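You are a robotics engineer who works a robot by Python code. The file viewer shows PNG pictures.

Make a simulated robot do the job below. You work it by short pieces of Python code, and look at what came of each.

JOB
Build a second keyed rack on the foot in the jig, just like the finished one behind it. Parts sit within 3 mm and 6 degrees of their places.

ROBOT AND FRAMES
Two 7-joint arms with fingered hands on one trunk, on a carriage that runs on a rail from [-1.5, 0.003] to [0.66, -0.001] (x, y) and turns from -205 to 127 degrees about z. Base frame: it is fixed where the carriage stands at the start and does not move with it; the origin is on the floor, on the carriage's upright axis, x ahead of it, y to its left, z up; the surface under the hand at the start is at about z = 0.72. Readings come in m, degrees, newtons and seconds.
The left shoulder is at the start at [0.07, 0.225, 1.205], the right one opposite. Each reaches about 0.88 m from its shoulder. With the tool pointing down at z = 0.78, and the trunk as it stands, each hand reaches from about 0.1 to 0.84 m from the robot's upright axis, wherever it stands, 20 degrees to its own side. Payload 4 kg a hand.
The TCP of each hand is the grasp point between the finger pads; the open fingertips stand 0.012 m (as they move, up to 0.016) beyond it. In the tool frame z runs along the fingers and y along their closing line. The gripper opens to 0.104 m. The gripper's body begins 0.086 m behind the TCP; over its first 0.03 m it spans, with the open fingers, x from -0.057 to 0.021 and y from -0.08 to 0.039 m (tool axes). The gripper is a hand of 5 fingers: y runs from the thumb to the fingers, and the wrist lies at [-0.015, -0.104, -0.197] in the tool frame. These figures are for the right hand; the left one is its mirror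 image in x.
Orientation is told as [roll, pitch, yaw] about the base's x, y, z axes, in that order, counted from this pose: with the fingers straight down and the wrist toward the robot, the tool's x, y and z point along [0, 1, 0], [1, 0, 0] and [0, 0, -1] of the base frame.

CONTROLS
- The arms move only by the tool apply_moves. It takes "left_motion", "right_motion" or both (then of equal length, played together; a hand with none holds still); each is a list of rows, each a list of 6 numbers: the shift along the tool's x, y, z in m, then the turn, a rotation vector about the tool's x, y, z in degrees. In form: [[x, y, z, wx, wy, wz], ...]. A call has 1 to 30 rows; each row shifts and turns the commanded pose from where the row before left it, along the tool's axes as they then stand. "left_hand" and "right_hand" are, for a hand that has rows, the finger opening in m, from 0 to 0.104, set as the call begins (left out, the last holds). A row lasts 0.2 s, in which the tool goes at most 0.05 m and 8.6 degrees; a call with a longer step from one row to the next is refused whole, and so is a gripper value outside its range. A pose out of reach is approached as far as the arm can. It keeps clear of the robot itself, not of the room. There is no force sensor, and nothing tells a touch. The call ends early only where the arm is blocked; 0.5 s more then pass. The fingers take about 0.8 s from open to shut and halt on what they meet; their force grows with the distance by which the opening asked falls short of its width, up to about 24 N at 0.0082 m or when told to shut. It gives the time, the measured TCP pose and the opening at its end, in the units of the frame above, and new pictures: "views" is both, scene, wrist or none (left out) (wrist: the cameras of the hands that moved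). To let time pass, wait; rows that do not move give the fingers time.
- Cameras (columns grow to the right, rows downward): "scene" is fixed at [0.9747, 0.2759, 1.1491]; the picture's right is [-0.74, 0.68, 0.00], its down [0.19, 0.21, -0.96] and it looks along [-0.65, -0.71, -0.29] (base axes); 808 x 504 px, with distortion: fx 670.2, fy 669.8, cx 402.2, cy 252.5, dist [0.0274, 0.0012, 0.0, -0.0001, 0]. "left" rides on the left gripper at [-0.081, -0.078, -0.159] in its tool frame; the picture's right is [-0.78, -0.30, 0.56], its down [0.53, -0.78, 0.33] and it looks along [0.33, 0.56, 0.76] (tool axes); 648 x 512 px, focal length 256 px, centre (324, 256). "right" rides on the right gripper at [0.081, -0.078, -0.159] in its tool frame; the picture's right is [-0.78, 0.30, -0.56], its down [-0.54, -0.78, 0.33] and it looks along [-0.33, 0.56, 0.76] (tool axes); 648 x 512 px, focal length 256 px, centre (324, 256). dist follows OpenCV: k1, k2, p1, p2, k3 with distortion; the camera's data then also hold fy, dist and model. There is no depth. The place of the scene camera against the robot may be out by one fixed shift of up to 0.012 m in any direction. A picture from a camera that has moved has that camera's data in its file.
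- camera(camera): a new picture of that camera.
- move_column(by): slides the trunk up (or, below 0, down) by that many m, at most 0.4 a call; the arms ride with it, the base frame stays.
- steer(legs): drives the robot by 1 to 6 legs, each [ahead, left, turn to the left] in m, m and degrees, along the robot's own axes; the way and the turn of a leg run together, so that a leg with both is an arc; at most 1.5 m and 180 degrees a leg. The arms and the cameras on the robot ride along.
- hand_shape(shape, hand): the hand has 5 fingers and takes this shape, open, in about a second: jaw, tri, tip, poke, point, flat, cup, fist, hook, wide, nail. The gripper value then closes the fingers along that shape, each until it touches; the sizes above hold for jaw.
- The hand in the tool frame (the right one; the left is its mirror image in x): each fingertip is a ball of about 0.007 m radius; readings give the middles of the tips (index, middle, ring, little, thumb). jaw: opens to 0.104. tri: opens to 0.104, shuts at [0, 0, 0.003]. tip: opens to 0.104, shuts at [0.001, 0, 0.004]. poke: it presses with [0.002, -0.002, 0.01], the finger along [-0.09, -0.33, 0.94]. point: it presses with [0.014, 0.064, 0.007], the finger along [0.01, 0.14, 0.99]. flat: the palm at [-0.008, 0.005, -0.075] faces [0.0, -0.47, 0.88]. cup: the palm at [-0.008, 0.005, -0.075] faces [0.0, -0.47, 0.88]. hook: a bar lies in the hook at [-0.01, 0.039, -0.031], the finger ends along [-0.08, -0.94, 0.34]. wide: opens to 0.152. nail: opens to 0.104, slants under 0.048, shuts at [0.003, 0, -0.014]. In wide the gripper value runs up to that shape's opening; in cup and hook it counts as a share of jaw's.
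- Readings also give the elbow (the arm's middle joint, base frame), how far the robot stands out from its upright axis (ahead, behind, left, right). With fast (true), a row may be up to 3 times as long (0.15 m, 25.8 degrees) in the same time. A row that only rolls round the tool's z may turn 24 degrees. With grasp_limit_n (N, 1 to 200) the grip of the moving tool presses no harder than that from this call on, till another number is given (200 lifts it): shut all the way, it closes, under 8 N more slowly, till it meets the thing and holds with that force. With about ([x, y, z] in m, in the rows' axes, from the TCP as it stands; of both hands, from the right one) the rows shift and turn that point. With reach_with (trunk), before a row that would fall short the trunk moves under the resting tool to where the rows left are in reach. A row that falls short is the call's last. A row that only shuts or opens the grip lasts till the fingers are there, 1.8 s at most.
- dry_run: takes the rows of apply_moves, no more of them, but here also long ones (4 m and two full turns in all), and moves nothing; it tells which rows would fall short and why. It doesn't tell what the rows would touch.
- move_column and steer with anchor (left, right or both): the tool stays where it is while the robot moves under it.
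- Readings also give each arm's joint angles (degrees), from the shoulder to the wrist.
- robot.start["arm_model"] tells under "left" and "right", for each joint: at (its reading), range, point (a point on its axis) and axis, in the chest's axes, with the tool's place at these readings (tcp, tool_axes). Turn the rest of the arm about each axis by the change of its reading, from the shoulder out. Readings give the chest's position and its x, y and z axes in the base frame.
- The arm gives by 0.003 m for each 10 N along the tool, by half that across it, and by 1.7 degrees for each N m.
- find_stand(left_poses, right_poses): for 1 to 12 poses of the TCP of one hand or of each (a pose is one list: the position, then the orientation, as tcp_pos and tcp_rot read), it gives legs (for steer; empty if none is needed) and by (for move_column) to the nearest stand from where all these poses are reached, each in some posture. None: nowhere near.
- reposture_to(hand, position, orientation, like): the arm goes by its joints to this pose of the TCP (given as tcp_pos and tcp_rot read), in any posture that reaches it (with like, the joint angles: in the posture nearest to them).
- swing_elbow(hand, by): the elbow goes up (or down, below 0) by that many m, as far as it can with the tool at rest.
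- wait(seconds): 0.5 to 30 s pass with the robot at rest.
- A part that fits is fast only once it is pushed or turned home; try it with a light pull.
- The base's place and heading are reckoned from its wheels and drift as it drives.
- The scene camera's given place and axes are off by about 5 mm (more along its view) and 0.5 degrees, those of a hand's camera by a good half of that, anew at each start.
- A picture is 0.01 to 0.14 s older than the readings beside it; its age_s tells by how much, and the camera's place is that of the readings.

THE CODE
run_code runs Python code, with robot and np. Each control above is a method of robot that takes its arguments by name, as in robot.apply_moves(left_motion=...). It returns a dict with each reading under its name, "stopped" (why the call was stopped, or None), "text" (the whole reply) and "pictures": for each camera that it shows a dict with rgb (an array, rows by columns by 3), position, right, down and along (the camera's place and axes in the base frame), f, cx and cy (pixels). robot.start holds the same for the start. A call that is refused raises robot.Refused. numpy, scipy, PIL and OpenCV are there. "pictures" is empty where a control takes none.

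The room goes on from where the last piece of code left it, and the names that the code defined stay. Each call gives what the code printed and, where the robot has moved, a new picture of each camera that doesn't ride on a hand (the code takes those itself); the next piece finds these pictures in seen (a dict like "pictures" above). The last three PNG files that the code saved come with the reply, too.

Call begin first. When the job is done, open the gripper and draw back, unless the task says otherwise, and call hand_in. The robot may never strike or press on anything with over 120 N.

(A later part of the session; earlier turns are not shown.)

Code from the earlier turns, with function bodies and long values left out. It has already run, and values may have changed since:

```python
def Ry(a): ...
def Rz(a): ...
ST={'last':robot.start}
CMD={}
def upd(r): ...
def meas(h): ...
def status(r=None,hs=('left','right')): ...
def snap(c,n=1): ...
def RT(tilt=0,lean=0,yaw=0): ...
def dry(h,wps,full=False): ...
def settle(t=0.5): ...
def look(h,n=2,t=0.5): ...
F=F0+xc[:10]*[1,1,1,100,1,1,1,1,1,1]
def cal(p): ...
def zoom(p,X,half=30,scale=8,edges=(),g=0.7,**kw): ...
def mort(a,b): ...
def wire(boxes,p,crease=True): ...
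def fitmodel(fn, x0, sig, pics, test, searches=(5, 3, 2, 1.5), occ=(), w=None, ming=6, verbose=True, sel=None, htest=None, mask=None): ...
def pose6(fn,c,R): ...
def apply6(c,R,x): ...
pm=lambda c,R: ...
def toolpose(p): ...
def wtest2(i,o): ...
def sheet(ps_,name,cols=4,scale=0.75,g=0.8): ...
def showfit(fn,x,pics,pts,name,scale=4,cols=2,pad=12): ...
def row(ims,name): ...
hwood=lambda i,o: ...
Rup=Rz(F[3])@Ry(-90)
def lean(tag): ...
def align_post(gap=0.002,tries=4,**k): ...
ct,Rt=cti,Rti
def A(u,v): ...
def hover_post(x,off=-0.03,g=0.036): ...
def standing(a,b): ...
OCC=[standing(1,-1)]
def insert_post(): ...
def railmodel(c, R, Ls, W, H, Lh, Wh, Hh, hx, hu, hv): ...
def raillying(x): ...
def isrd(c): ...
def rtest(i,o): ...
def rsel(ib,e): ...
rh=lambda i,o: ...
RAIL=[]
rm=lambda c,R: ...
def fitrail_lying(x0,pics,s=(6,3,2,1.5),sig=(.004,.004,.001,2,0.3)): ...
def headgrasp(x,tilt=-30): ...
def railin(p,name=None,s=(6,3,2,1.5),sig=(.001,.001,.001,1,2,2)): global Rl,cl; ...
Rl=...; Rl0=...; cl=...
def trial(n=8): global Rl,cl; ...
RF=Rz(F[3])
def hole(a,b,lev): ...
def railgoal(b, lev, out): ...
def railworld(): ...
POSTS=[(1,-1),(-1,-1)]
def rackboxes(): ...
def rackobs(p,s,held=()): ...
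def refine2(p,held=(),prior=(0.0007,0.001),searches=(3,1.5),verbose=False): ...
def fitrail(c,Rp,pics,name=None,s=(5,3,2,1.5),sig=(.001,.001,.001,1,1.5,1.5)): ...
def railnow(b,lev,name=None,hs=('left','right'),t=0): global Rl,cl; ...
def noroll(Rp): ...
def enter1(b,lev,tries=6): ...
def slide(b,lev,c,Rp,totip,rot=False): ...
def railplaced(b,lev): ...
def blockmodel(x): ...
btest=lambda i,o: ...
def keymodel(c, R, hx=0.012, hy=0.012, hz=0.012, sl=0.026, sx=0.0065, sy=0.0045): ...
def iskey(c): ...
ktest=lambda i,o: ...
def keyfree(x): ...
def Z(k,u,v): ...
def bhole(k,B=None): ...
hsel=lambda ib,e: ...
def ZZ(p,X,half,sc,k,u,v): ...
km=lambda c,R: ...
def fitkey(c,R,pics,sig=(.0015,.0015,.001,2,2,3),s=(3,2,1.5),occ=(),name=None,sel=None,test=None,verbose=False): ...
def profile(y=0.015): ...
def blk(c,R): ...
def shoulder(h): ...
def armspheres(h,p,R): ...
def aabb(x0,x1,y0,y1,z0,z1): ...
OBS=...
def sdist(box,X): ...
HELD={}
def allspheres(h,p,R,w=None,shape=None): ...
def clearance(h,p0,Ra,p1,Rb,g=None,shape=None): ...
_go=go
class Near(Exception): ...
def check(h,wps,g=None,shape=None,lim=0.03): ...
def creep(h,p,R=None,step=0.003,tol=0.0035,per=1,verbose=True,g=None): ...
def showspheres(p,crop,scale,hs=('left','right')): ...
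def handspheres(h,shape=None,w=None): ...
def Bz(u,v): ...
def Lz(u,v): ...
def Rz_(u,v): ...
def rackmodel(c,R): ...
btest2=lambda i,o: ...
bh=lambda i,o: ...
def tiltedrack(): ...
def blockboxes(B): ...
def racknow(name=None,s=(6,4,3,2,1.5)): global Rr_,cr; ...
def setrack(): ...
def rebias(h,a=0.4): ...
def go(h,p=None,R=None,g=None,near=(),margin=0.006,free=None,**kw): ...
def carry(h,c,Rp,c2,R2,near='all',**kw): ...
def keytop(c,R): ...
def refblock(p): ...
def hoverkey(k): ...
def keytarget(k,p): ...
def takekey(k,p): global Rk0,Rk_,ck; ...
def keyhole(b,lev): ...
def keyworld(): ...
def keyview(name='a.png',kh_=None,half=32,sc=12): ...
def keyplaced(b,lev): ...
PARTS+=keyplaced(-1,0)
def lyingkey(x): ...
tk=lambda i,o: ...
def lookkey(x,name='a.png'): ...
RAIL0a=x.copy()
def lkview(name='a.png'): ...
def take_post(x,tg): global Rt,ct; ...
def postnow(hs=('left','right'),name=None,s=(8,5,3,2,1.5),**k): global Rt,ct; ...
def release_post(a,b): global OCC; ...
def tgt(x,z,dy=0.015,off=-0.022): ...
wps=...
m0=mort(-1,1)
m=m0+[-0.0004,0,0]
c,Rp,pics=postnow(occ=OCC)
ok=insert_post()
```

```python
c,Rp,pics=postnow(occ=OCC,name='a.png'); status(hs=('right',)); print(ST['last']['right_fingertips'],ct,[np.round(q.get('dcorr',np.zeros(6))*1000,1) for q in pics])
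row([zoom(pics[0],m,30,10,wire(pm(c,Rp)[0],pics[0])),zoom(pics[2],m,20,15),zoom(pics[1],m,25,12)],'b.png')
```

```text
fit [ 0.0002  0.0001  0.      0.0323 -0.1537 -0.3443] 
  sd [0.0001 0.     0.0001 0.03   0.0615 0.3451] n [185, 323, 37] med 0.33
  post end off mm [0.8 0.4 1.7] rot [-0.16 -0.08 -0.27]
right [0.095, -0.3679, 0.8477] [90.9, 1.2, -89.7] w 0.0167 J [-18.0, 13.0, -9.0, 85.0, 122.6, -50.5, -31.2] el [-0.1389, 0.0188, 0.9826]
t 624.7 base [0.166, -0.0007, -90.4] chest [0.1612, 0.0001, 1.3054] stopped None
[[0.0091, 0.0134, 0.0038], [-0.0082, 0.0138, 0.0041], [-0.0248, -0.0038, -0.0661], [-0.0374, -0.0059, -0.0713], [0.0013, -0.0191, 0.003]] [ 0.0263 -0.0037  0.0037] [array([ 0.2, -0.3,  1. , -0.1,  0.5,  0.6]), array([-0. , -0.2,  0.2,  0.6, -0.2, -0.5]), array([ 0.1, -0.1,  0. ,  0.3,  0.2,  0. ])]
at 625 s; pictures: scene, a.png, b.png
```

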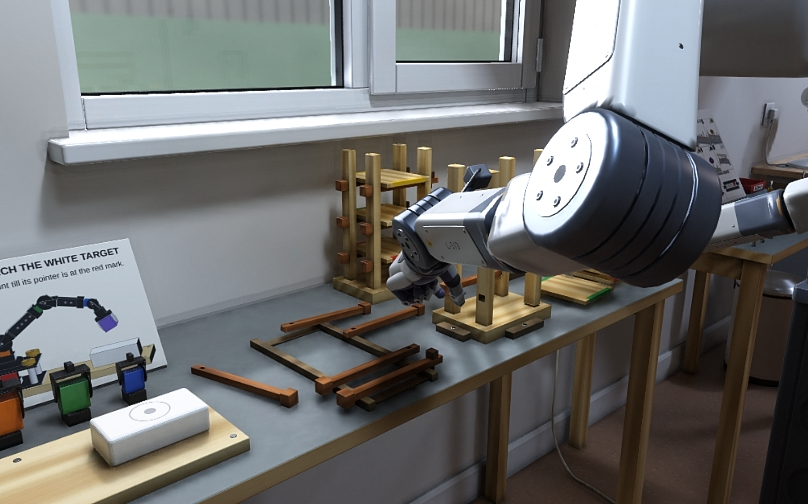

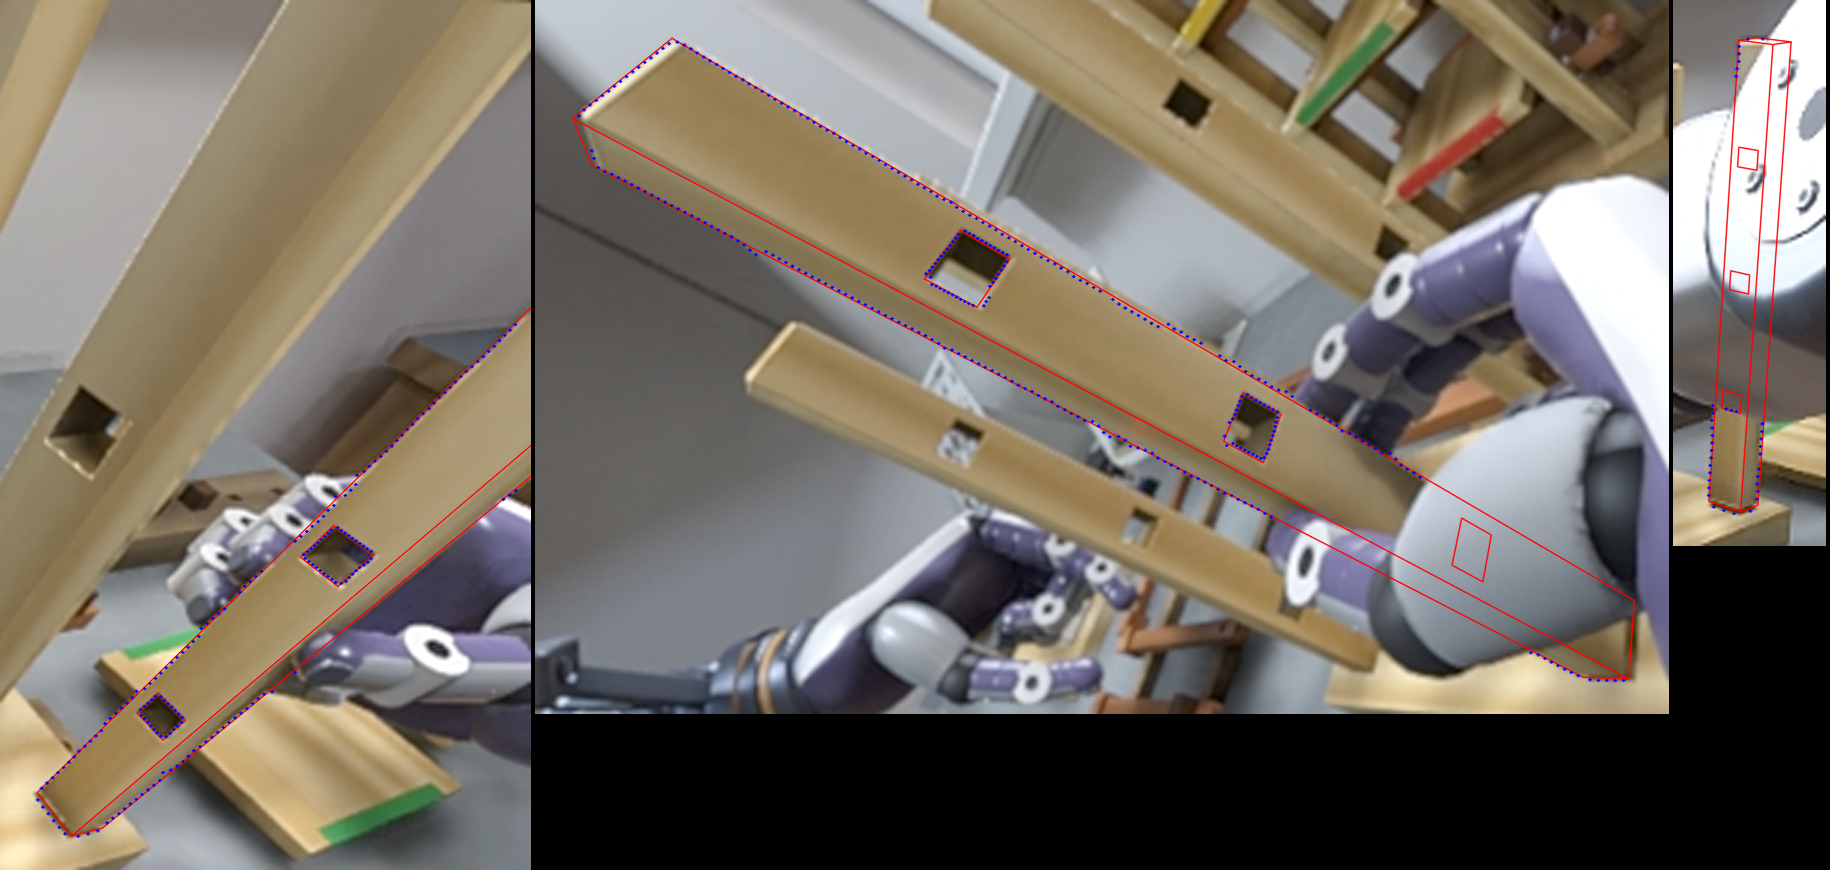

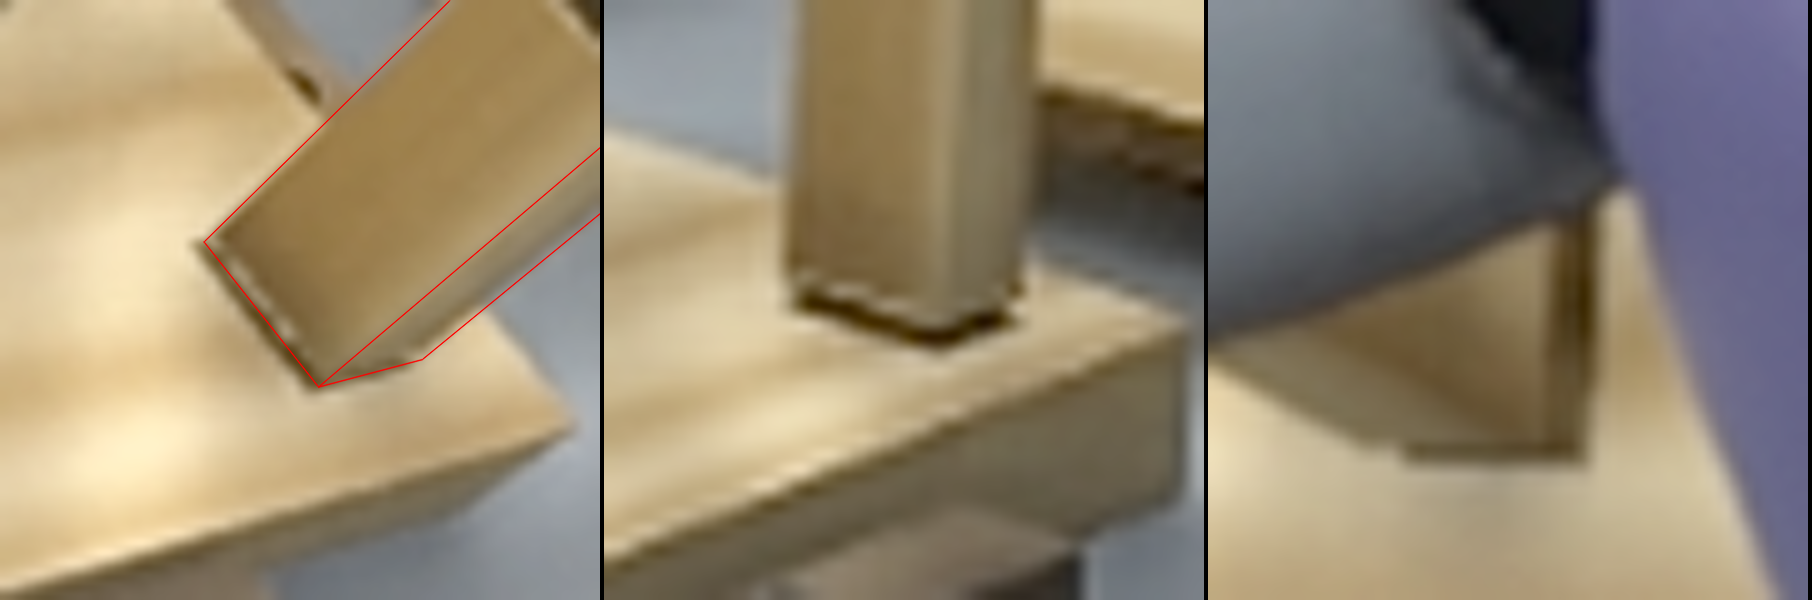

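```python
_go('right',CMD['right'][0]+[-0.0008,-0.0003,0],quiet=True)
creep('right',CMD['right'][0]+[0,0,-0.007],step=0.0035,tol=0.003)
c,Rp,pics=postnow(occ=OCC)
row([zoom(pics[0],m,30,10,wire(pm(c,Rp)[0],pics[0])),zoom(pics[2],m,20,15),zoom(pics[1],m,25,12)],'b.png')
```

```text
creep ok cmd [ 0.0939 -0.3678  0.8429] meas [ 0.0941 -0.3682  0.8407] [90.9, 1.3, -89.8] lag mm [-0.2 -2.2]
fit [ 0.0001 -0.0001 -0.0001  0.0365  0.4699 -0.0159] 
  sd [0.0001 0.     0.0001 0.0307 0.0586 0.3371] n [174, 316, 36] med 0.28
  post end off mm [-0.8 -0.4 -5.1] rot [-0.15  0.39 -0.35]
at 627 s; pictures: scene, b.png
```

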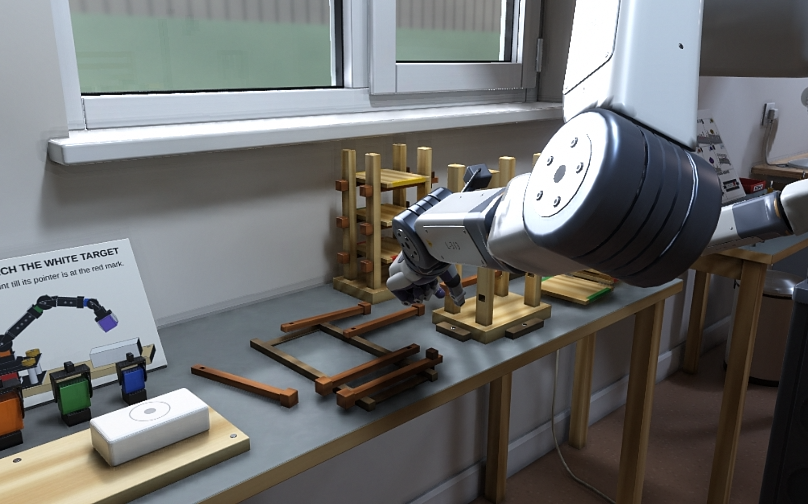

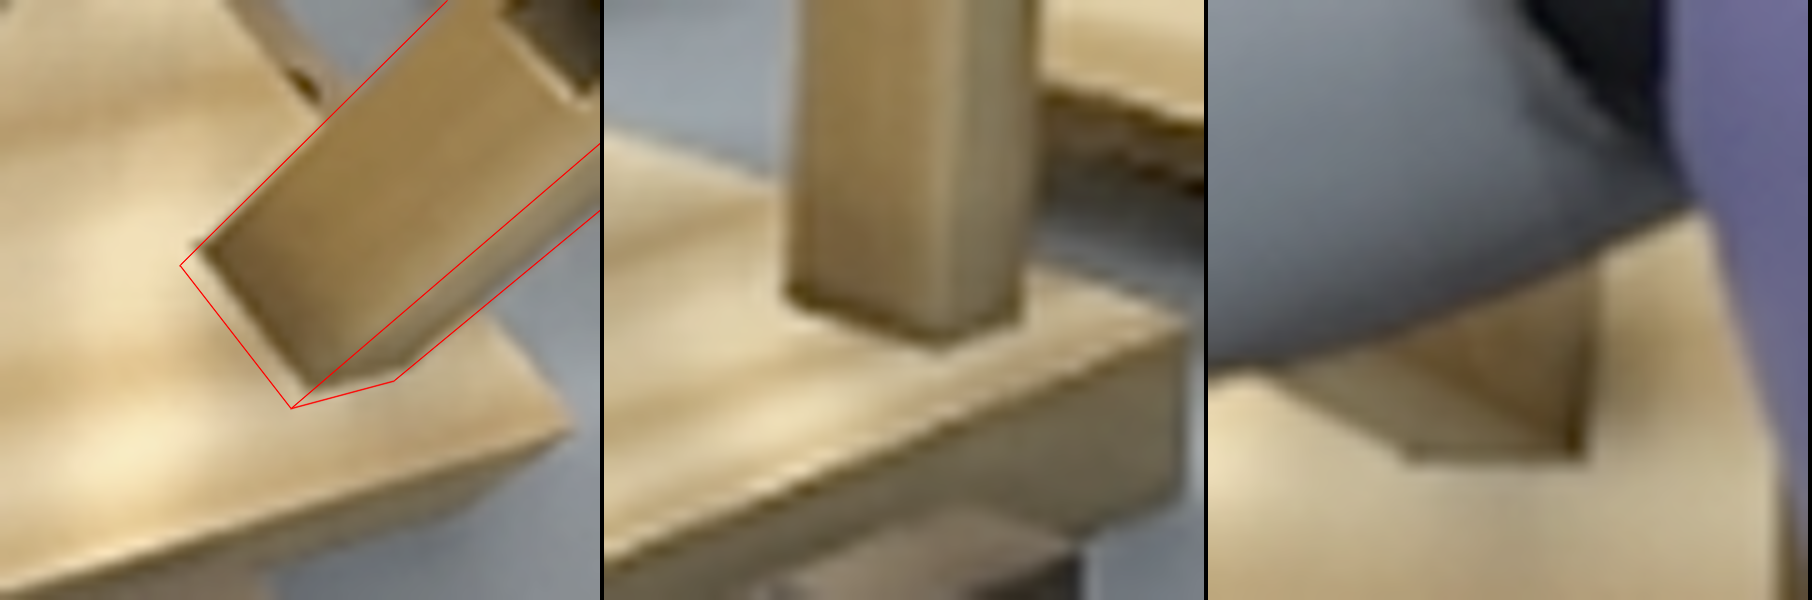

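```python
m=m0
creep('right',CMD['right'][0]+[0,0,-0.013-0.005],step=0.002,tol=0.004)
c,Rp,pics=postnow(occ=OCC,name='a.png'); e=c-0.13*Rp[:,0]-m
print([np.round(q.get('dcorr',np.zeros(6))*1000,1) for q in pics])
```

```text
creep ok cmd [ 0.0939 -0.3678  0.8249] meas [ 0.0949 -0.3678  0.8265] [91.2, 0.9, -89.7] lag mm [-3.  -2.  -2.1 -1.9 -1.5 -2.  -1.8 -0.1  1.6]
fit [ 0.0002 -0.0003  0.0016  0.423   0.3375 -0.4006] 
  sd [0.0001 0.     0.0001 0.0323 0.0624 0.3426] n [205, 308, 38] med 0.31
  post end off mm [ -1.2  -0.4 -18. ] rot [-0.08  0.47 -0.71]
[array([ 0.2, -0.8,  0.8, -0.6,  1.1,  0.9]), array([-0.1, -0.2,  0.4,  0.5, -0.3, -0.4]), array([ 0.1, -0.1,  0. ,  0.3,  0.2,  0. ])]
at 632 s; pictures: scene, a.png
```

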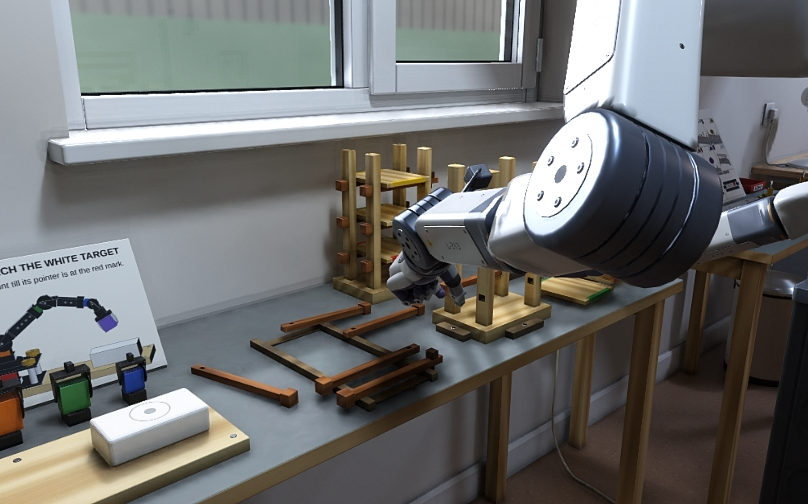

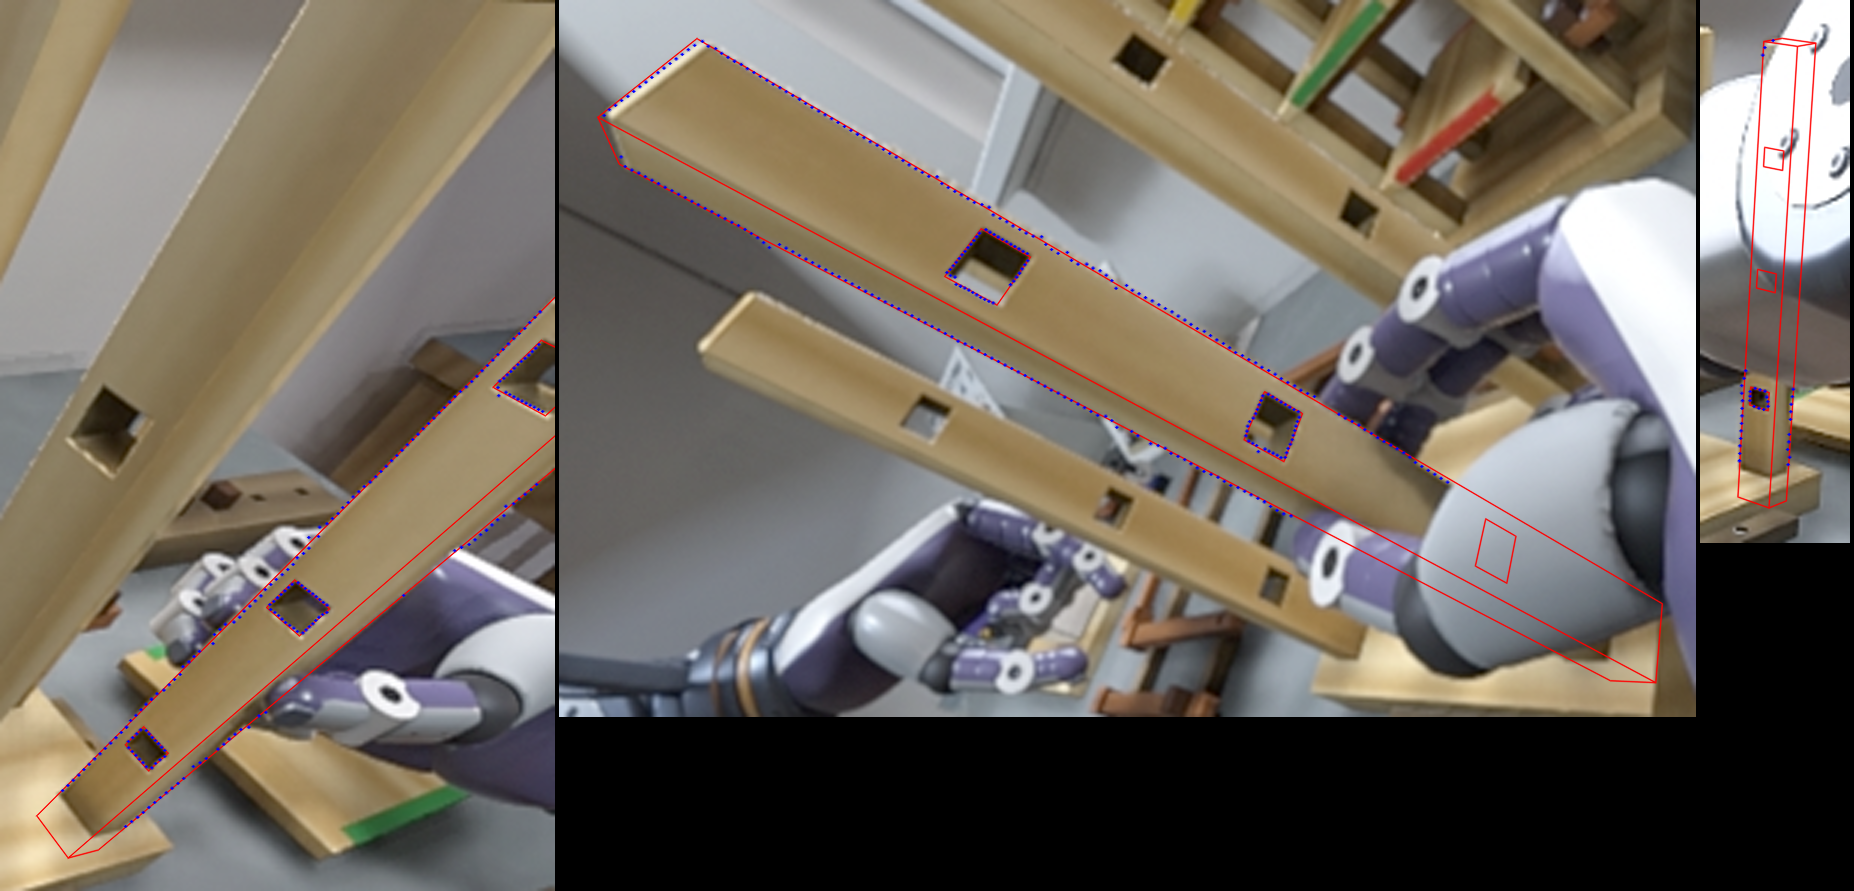

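```python
release_post(-1,1)
go('right',(0.02,-0.35,0.86),quiet=True); go('right',(0.0,-0.33,0.85),RT(45),quiet=True)
upd(robot.hand_shape(shape='tip',hand='right')); _go('right',g=0.022,hold=2,quiet=True)
go('right',(0.03,-0.34,0.80),RT(25),quiet=True)
go('left',(0.42,-0.40,0.82),RT(-30),quiet=True)
def postposes(pics):
    out={}
    for a,b in POSTS:
        c0=standing(a,b)[0]; f=pose6(pm,c0,Rup); occ=[standing(*q) for q in POSTS if q!=(a,b)]+list(PARTS)
        x,pts=fitmodel(f,np.zeros(6),[.001,.001,.001,1,1,1],pics,wtest2,searches=(3,2,1.5),ming=4,htest=hwood,verbose=False,occ=[(o[0],o[1],o[2]+0.001) for o in occ],mask=lambda ip,X,pts:(X[:,2]>F[2]+0.002))
        c,R=apply6(c0,Rup,x); out[(a,b)]=(c,R)
        print((a,b),[len(q) for q in pts],'holes',[np.round((c+R[:,0]*s-c0-Rup[:,0]*s)*1000,1).tolist() for s in (-0.068,0,0.068)],'rot',np.round(x[3:],2))
    return out
settle(); pics=[refine2(snap(h,3),verbose=True) for h in ('left','right','scene')]
PP=postposes(pics); sheet(pics,'a.png',cols=3,scale=0.95)
```

```text
[ 0.059 -0.368  0.828] {'rack': (np.float64(10.6), 0.0, 1), 'shelves': (np.float64(11.3), 0.0, 35), 'rail': (np.float64(15.1), 0.0, 7)}
left [-1.1 -0.8 -0.5] [0.01 0.04 0.02] 493 0.25
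right [-1.1 -0.1 -0.3] [ 0.03 -0.02  0.01] 746 0.17
scene [-0.   0.   0.1] [0.01 0.01 0.  ] 183 0.09
(1, -1) [290, 179, 39] holes [[-0.0, -0.0, 0.1], [0.0, 0.0, 0.1], [0.1, 0.1, 0.1]] rot [-0.04  0.07  2.88]
(-1, -1) [51, 155, 18] holes [[-0.0, -0.6, 0.0], [0.0, -0.3, 0.0], [0.1, -0.1, -0.0]] rot [-0.18  0.03 -0.15]
(1, 1) [184, 249, 76] holes [[-0.0, 0.0, 0.1], [-0.2, 0.1, 0.1], [-0.4, 0.1, 0.1]] rot [-0.04 -0.16  1.46]
(-1, 1) [0, 264, 44] holes [[0.1, -0.4, -0.1], [0.2, -0.3, -0.1], [0.2, -0.3, -0.1]] rot [-0.01  0.05  0.77]
at 644 s; pictures: scene, a.png
```

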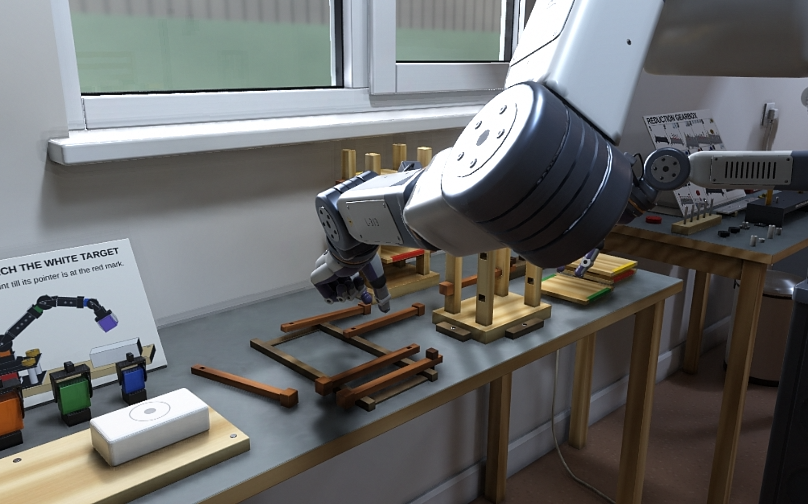

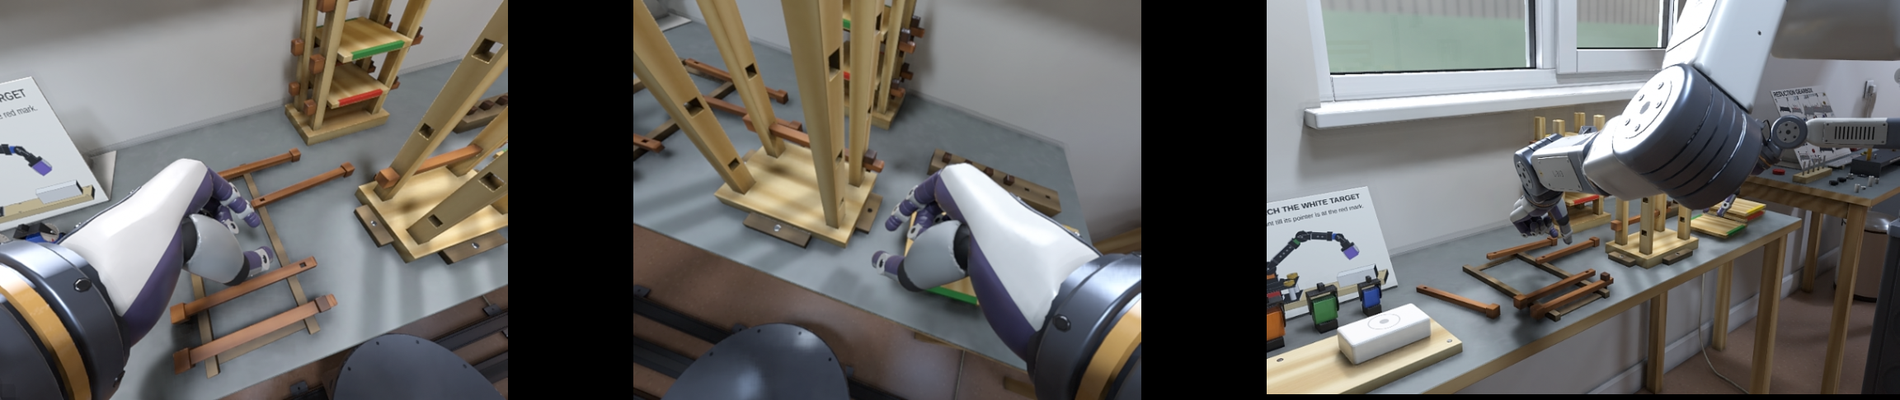

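```python
RAIL[0]=RAIL0a.copy()
LOOSE={i:RAIL[i].copy() for i in (0,1,3,4,5)}
def setrails(): OBS['rails']=[b for x in LOOSE.values() for b in raillying(x)[0]]
setrails()
def hover_rail(i,tilt=-22,g=0.031,Rfun=None):
    x=LOOSE[i]; hg=Rfun or (lambda x: headgrasp(x,tilt))
    tg,Rg=hg(x); go('left',tg+[0,0,0.07],Rg,g=g,quiet=True)
    p=cal(look('left')); x1,pts=fitrail_lying(x,[p],s=(8,4,2,1.5),sig=(.004,.004,.0005,2,0.2))
    tg,Rg=hg(x1); go('left',tg+[0,0,0.024],Rg,step=0.015,quiet=True)
    p=cal(look('left')); x2,pts=fitrail_lying(x1,[p],sig=(.003,.003,.0004,1,0.2))
    row([zoom(p,x2[:3]-Rz(x2[3])[:,0]*0.05,(200,140),3.5,wire(raillying(x2)[0],p),pts=pts[0],g=0.6)],'a.png')
    LOOSE[i]=x2; setrails(); tg,Rg=hg(x2); t,R=toolpose(p); e=t-CMD['left'][0]; print('cam-cmd',np.round(e*1000,1))
    tg=tg-0.5*e
    check('left',[(tg,Rg)]); dry('left',[(tg,Rg)])
    return tg,Rg,len(pts[0])>100 and np.abs(x2[:2]-x1[:2]).max()<0.003
def take_rail(i,tg,Rg,N=14,lift=0.04):
    global cl,Rl,Rl0
    if not creep('left',tg,Rg,step=0.004): return False
    r=_go('left',g=0.0,hold=5,grasp_limit_n=N); print(r['left_fingertips'])
    p=cal(look('left')); x2,pts=fitrail_lying(LOOSE[i],[p],sig=(.002,.002,.0004,2,0.3))
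    t,R=toolpose(p); cl=R.T@(x2[:3]-t); Rl=R.T@Rz(x2[3])@Ry(x2[4]); Rl0=Rl.copy(); print('in hand',np.round(cl*1000,1))
    _go('left',tg+[0,0,lift],step=0.008); LOOSE.pop(i); setrails()
    p=cal(look('left')); railin(p,'a.png',s=(12,6,3,2,1.5))
    HELD['left']=np.array([list(cl-Rl[:,0]*s)+[0.008] for s in np.linspace(0.005,0.16,17)])
    return 0.008<ST['last']['left_grip_width']<0.02
go('right',(0.03,-0.295,0.81),RT(25),g=0.012,quiet=True); go('right',(0.12,-0.295,0.80),RT(25),quiet=True)
tg,Rg,good=hover_rail(1); print(good)
```

```text
fit [ 0.5197 -0.3726  0.7367  1.6693  0.2617  0.166   0.0118  0.01    0.015   0.0176  0.0176  0.148   0.0075  0.0055] 
  sd [0.0003 0.0002 0.0004 0.082  0.1779 0.     0.     0.     0.     0.     0.     0.     0.     0.    ] n [156] med 0.12
fit [ 0.5204 -0.3718  0.7367  1.6513  0.3453  0.166   0.0118  0.01    0.015   0.0176  0.0176  0.148   0.0075  0.0055] 
  sd [0.0002 0.0002 0.0003 0.0791 0.1535 0.     0.     0.     0.     0.     0.     0.     0.     0.    ] n [184] med 0.18
cam-cmd [0.1 1.6 0.1]
[ 0.53  -0.372  0.74 ] {'table': (np.float64(9.5), 1.0, 0), 'rails': (np.float64(1.0), 1.0, 21), 'tray': (np.float64(4.9), 1.0, 0)}
every row is in reach
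True
at 650 s; pictures: scene, a.png
```

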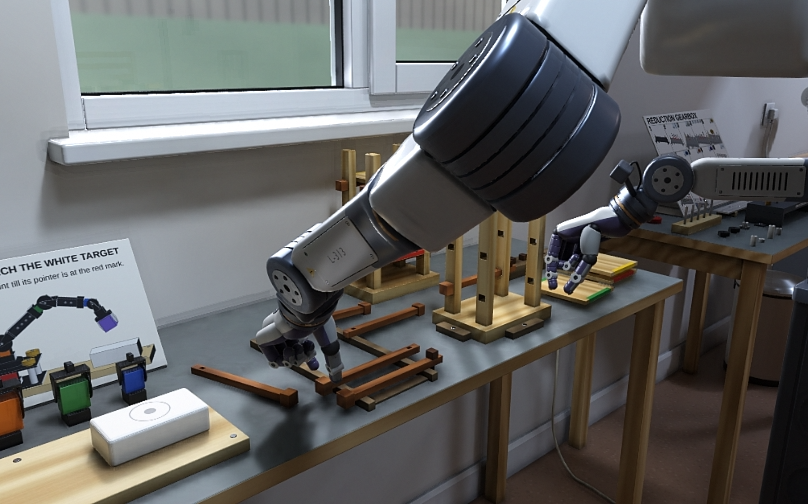

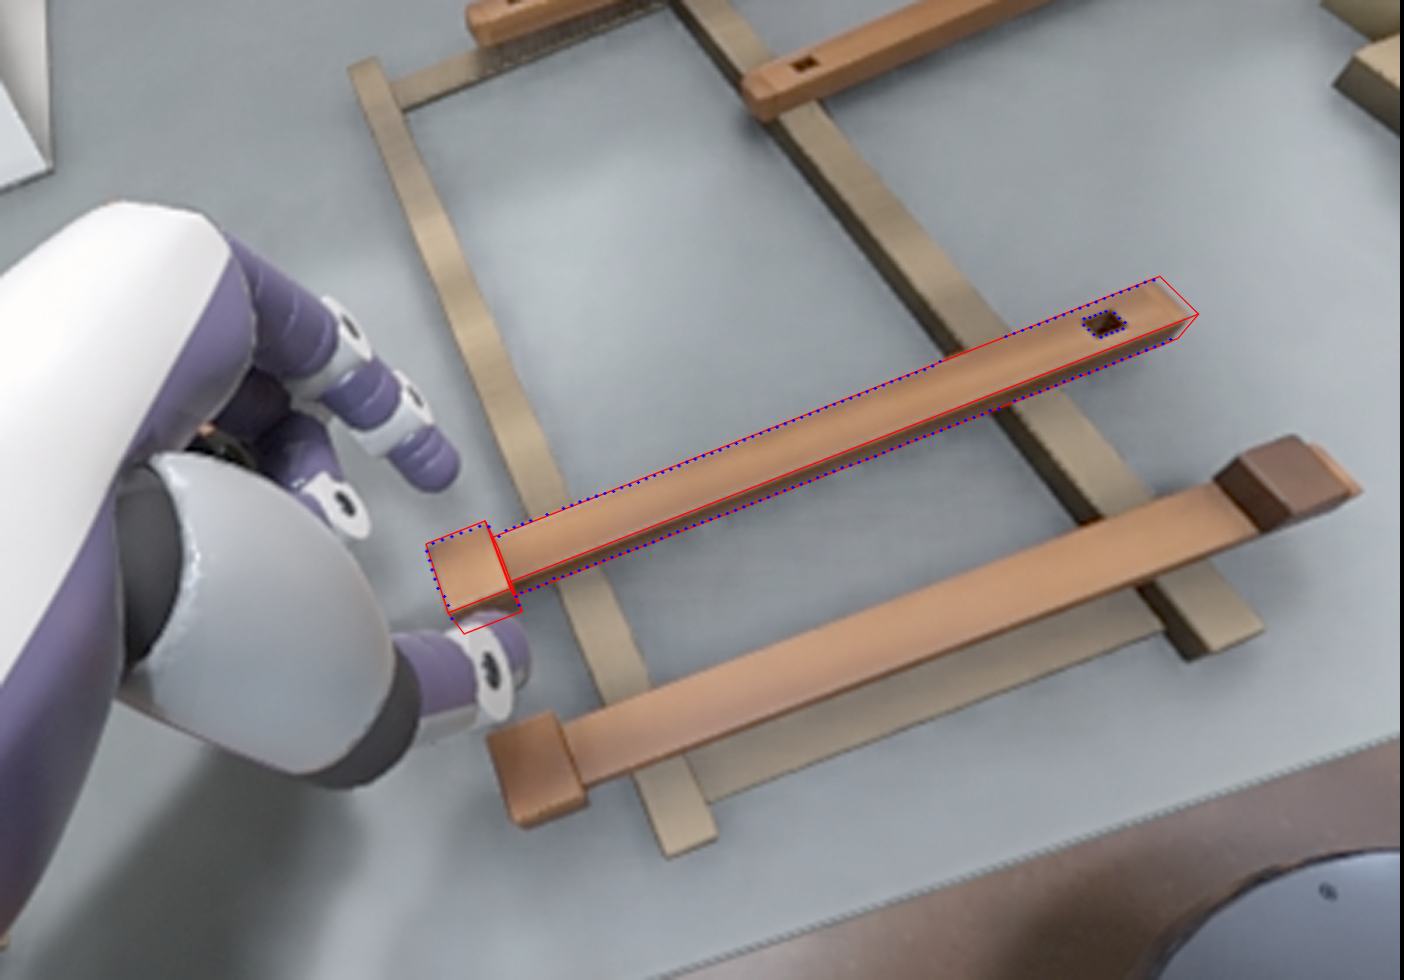

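```python
_go('left',g=0.027,hold=2,quiet=True); print(ST['last']['left_fingertips']); check('left',[(tg,Rg)])
ok=take_rail(1,tg,Rg); print(ok)
b,lev=1,0
c,Rp=railworld(); g0=railgoal(b,lev,0.185); dR=RF@Rp.T; pe=g0+dR@(CMD['left'][0]-c); Re=dR@CMD['left'][1]
check('left',[(pe+[0.03,0,0.005],Re),(pe,Re),(pe-[0.185,0,0],Re)]); dry('left',[(pe,Re),(pe-[0.185,0,0],Re)])
```

```text
[[0.0003, 0.0207, 0.0051], [0.0081, -0.0039, -0.0472], [0.0258, -0.0071, -0.0563], [0.0369, -0.0077, -0.0622], [0.0005, -0.0223, 0.0029]]
[ 0.53  -0.372  0.74 ] {'table': (np.float64(9.5), 1.0, 0), 'rails': (np.float64(1.4), 1.0, 21), 'tray': (np.float64(4.9), 1.0, 0)}
creep ok cmd [ 0.5297 -0.3723  0.7398] meas [ 0.5299 -0.3721  0.7395] [-22.5, -0.2, -88.2] lag mm [ 0.2 -0.5 -0.3  0.1  0.4 -0.3]
left at [ 0.5297 -0.372   0.7395] [-22.5, -0.2, -88.2] err mm [ 0.   0.3 -0.3] deg [-0.2  0.1  0.1] w 0.0093
[[-0.0005, 0.011, 0.0052], [0.0072, -0.0032, -0.058], [0.0253, -0.0063, -0.0644], [0.0353, -0.006, -0.0704], [0.0007, -0.0162, 0.0031]]
fit [ 0.5205 -0.3699  0.7365 -2.3487  0.1243  0.166   0.0118  0.01    0.015   0.0176  0.0176  0.148   0.0075  0.0055] 
  sd [0.0002 0.0002 0.0003 0.085  0.1731 0.     0.     0.     0.     0.     0.     0.     0.     0.    ] n [207] med 0.15
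in hand [-6.9 -2.3  5.7]
left at [ 0.5294 -0.3728  0.78  ] [-22.5, -0.2, -88.2] err mm [-0.3 -0.5  0.2] deg [-0.2  0.1  0.1] w 0.009
in hand [-6.7 -1.5  6.8] [-1.55 -1.21  5.57] w 0.0089
True
[ 0.453 -0.368  0.795] {}
[ 0.423 -0.368  0.79 ] {'rack': (np.float64(17.1), 1.0, 62)}
[ 0.238 -0.368  0.79 ] {'rack': (np.float64(-15.9), 0.9, 61), 'rail': (np.float64(19.5), 1.0, 2)}
every row is in reach
at 658 s; pictures: scene, a.png
```

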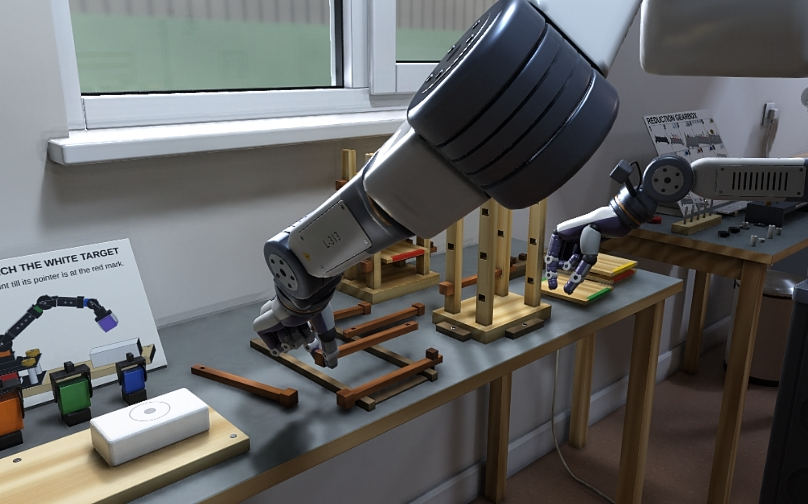

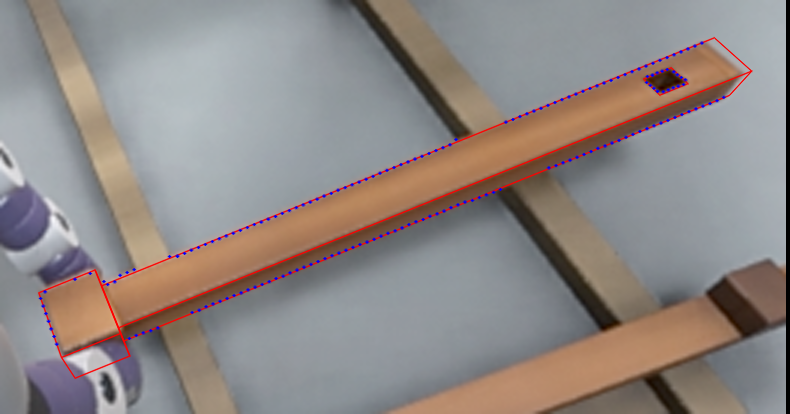

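```python
c,Rp=railworld(); carry('left',c,Rp,railgoal(b,lev,0.22),RF,near=(),step=0.02,quiet=True)
p=cal(look('left')); railin(p,s=(12,6,3,2,1.5))
c,Rp=railworld(); carry('left',c,Rp,railgoal(b,lev,0.185),RF,near=(),step=0.015,quiet=True)
c,Rp,tip,hd,pics=railnow(b,lev,'a.png',t=0.5)
```

```text
in hand [-6.  -1.5  7.4] [-1.86 -1.22  3.83] w 0.0089
[169, 140, 49] tip [18.3  0.6  0. ] head [184.2   0.3   2.9] rot [ 0.1 -1.  -0.1]
at 661 s; pictures: scene, a.png
```

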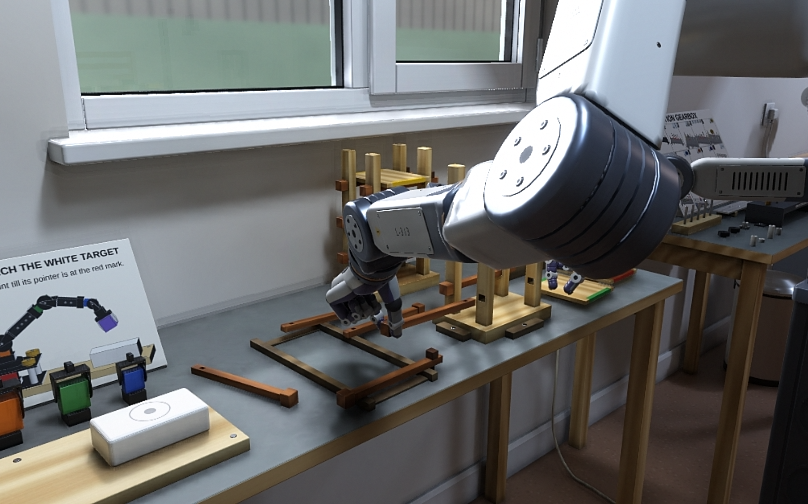

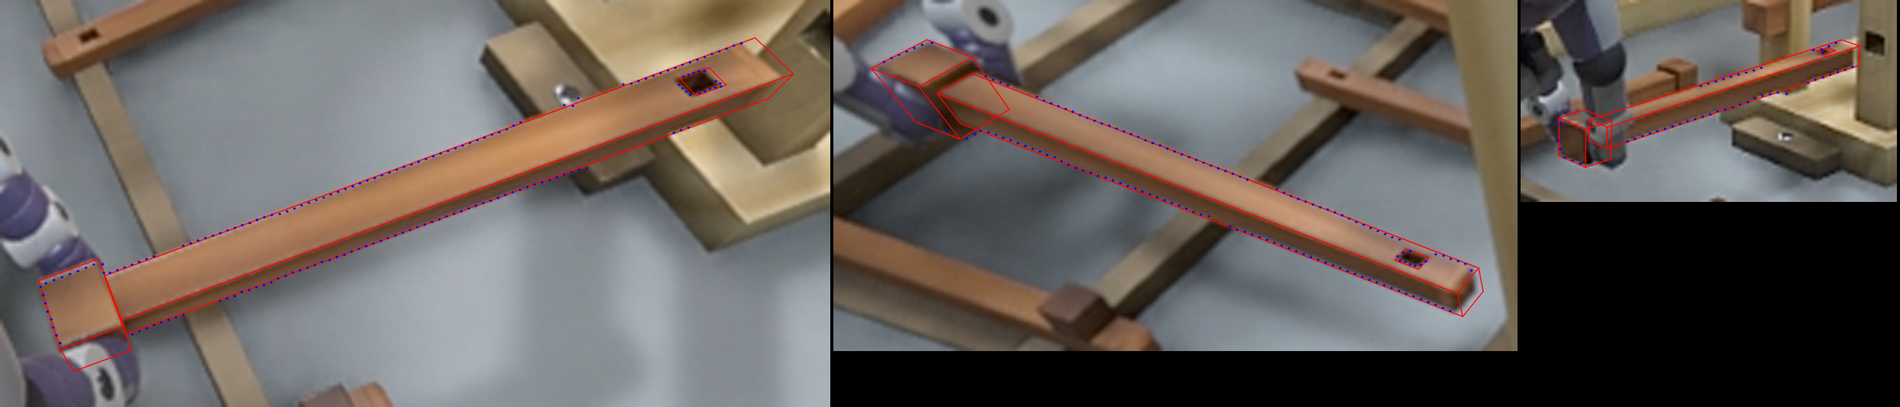

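```python
c,Rp,tip,hd,pics=enter1(b,lev)
row([zoom(q,railgoal(b,lev,0),24,12,g=0.6) for q in pics],'b.png')
```

```text
[170, 140, 46] tip [18.3  0.6 -0.1] head [184.3   0.4   3.1] rot [ 0.2 -1.1 -0.1]
[159, 132, 50] tip [ 4.2 -0.8 -1.4] head [170.2  -0.2   0.5] rot [ 0.1 -0.6  0.2]
Traceback (most recent call last):
  File "code128", line 1, in <module>
    c,Rp,tip,hd,pics=enter1(b,lev)
                     ~~~~~~^^^^^^^
  File "code48", line 28, in enter1
    go('left',CMD['left'][0]-RF@np.array([tip[0]-0.003,tip[1],tip[2]]),quiet=True)
    ~~^^^^^^^^^^^^^^^^^^^^^^^^^^^^^^^^^^^^^^^^^^^^^^^^^^^^^^^^^^^^^^^^^^^^^^^^^^^^
  File "code80", line 8, in go
    if bad: raise Near(str(bad))
            ^^^^^^^^^^^^^^^^^^^^
Near: {'rack': (np.float64(0.8), 1.0, 62, 75)}
at 662 s; pictures: scene
```

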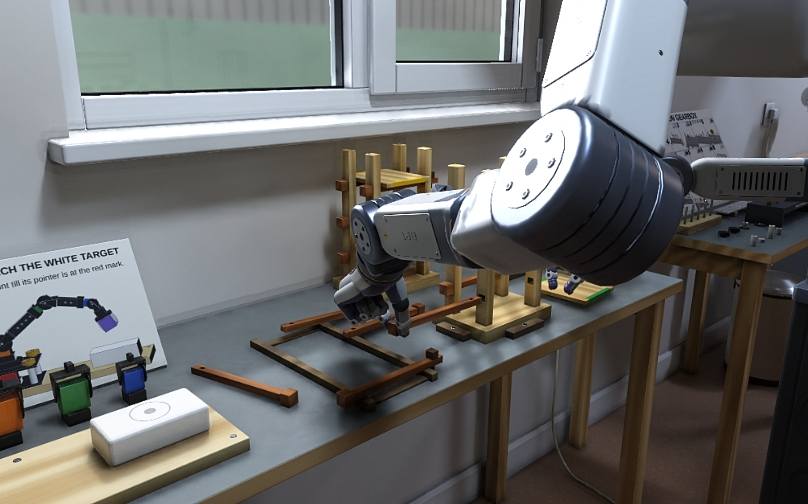

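```python
HELD['left']=None
c,Rp,tip,hd,pics=enter1(b,lev)
row([zoom(q,railgoal(b,lev,0),24,12,g=0.6) for q in pics],'b.png')
```

```text
[157, 135, 49] tip [ 4.3 -0.8 -1.4] head [170.2  -0.2   0.6] rot [ 0.1 -0.7  0.2]
[146, 135, 48] tip [ 2.7 -0.2  0.9] head [168.7   0.2   2.3] rot [ 0.1 -0.5  0.1]
lag [-1.  -0.6  0.1] None
[146, 128, 45] tip [-5.9  0.  -0.3] head [160.1   0.8   1.4] rot [ 0.1 -0.6  0.3]
at 664 s; pictures: scene, a.png, b.png
```

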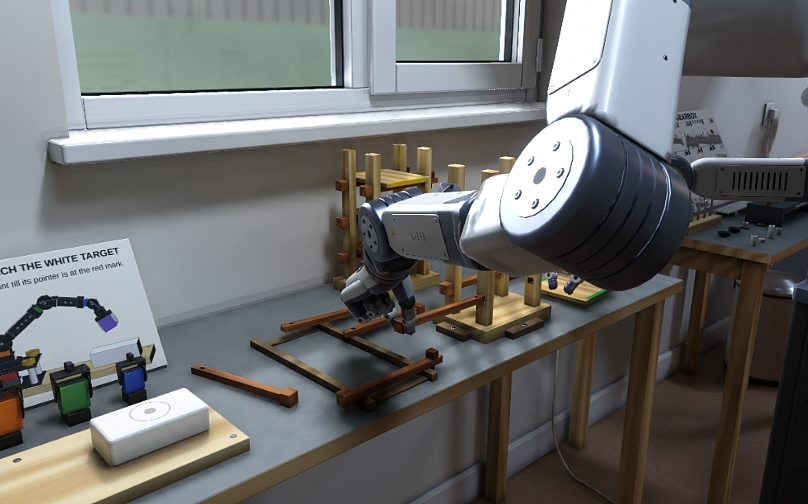

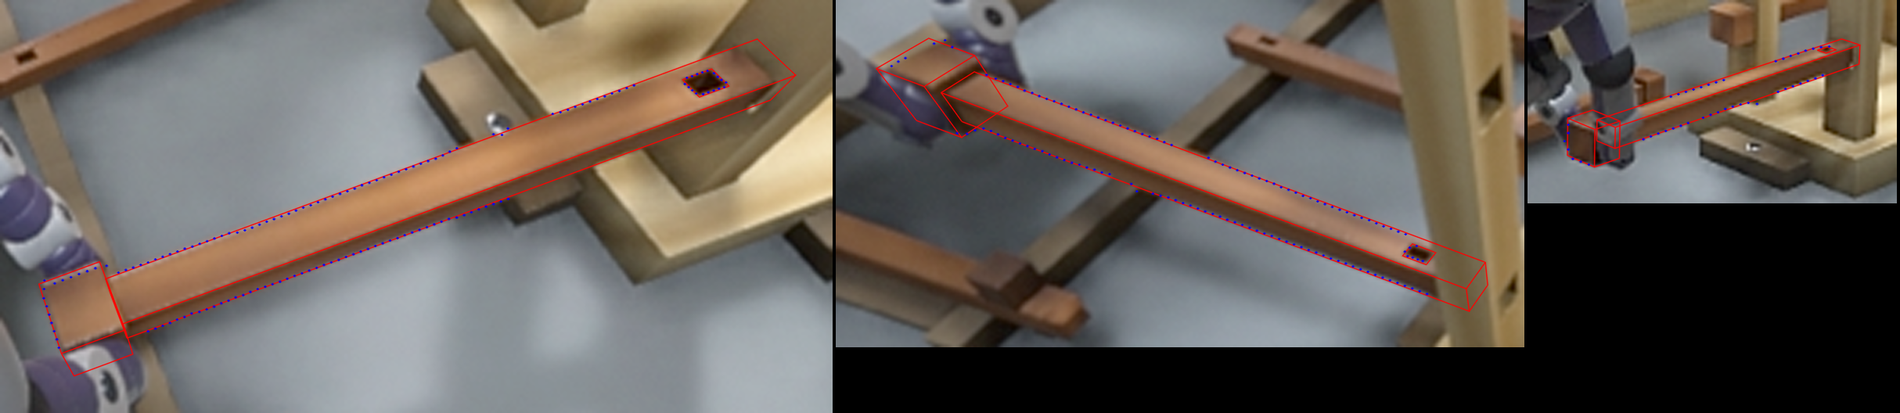

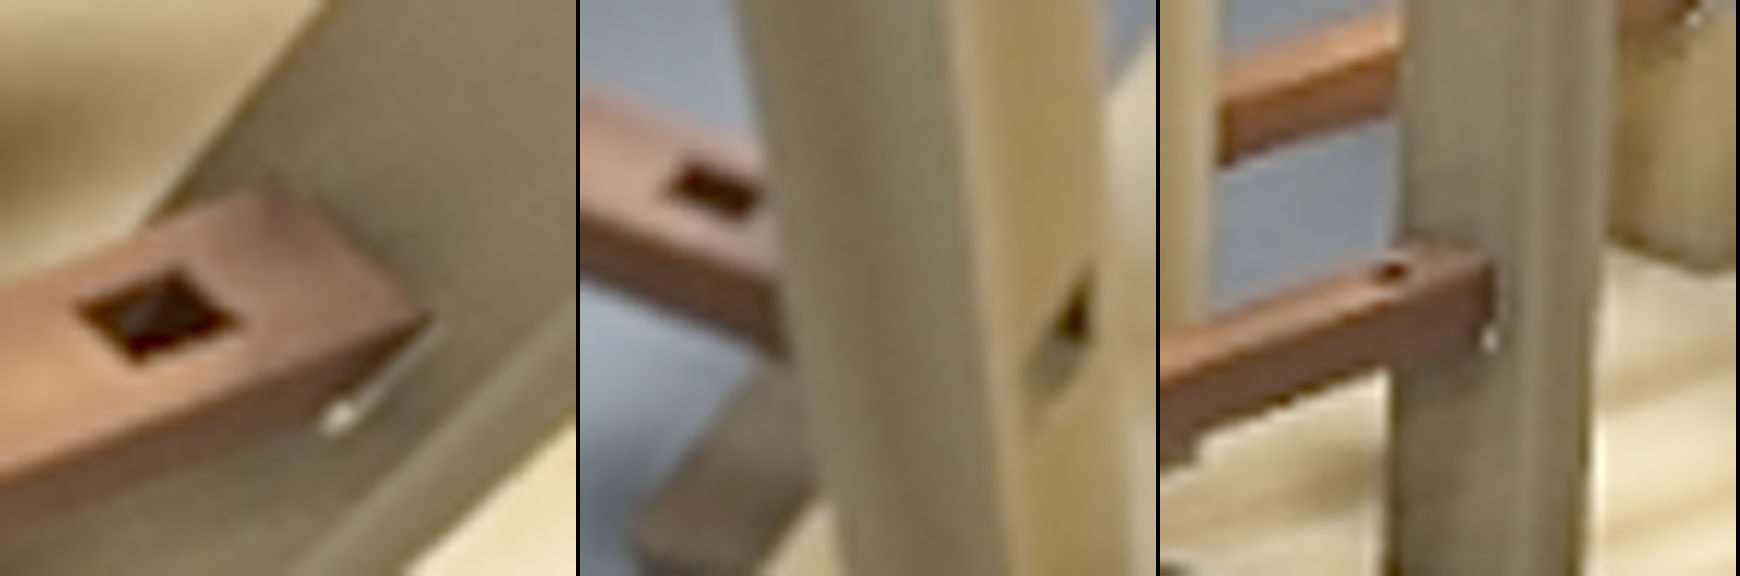

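```python
def advance(b,lev,tos,name='a.png'):
    global c,Rp,tip,hd,pics
    for to in tos:
        slide(b,lev,c,Rp,to,rot=(to>-0.008))
        lag=meas('left')[0]-CMD['left'][0]
        c,Rp,tip,hd,pics=railnow(b,lev,name if to==tos[-1] else None)
        dc=np.abs(np.array([q.get('dcorr',np.zeros(6))[:3] for q in pics])).max()
        if abs(tip[0]-to)>0.003 or lag[0]>0.003 or dc>0.003 or ST['last']['stopped']:
            print('STOP',to,lag,dc); return False
    return True
check('left',[(CMD['left'][0]-[0.16,0,0],CMD['left'][1])],lim=0.05)
ok=advance(b,lev,[-0.007,-0.025,-0.055,-0.09,-0.119]); print(ok)
row([zoom(q,hole(-1,b,lev)+[0.008,0,0],24,12,g=0.6) for q in pics],'b.png')
```

```text
[ 0.238 -0.367  0.788] {'rack': (np.float64(-0.9), 1.0, 0), 'rails': (np.float64(39.6), 0.27, 20), 'tray': (np.float64(44.9), 0.0, 0), 'rail': (np.float64(19.4), 1.0, 2), 'key6': (np.float64(30.3), 0.19, 20)}
[146, 124, 48] tip [-7.3 -0.1 -0.1] head [158.7   0.2   0.3] rot [ 0.1 -0.1  0.1]
[113, 103, 45] tip [-25.2   0.    0.2] head [140.8  -1.1  -1.4] rot [-0.2  0.5 -0.4]
[104, 109, 34] tip [-54.4  -0.5   0.3] head [111.6   0.4  -0.4] rot [-0.3  0.2  0.3]
[111, 114, 36] tip [-89.    0.1  -1. ] head [77.  -0.5  1.1] rot [-0.4 -0.7 -0.2]
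[95, 115, 29] tip [-118.9   -0.3    0.6] head [47.1 -0.2 -0.4] rot [-0.4  0.4  0.1]
True
at 670 s; pictures: scene, a.png, b.png
```

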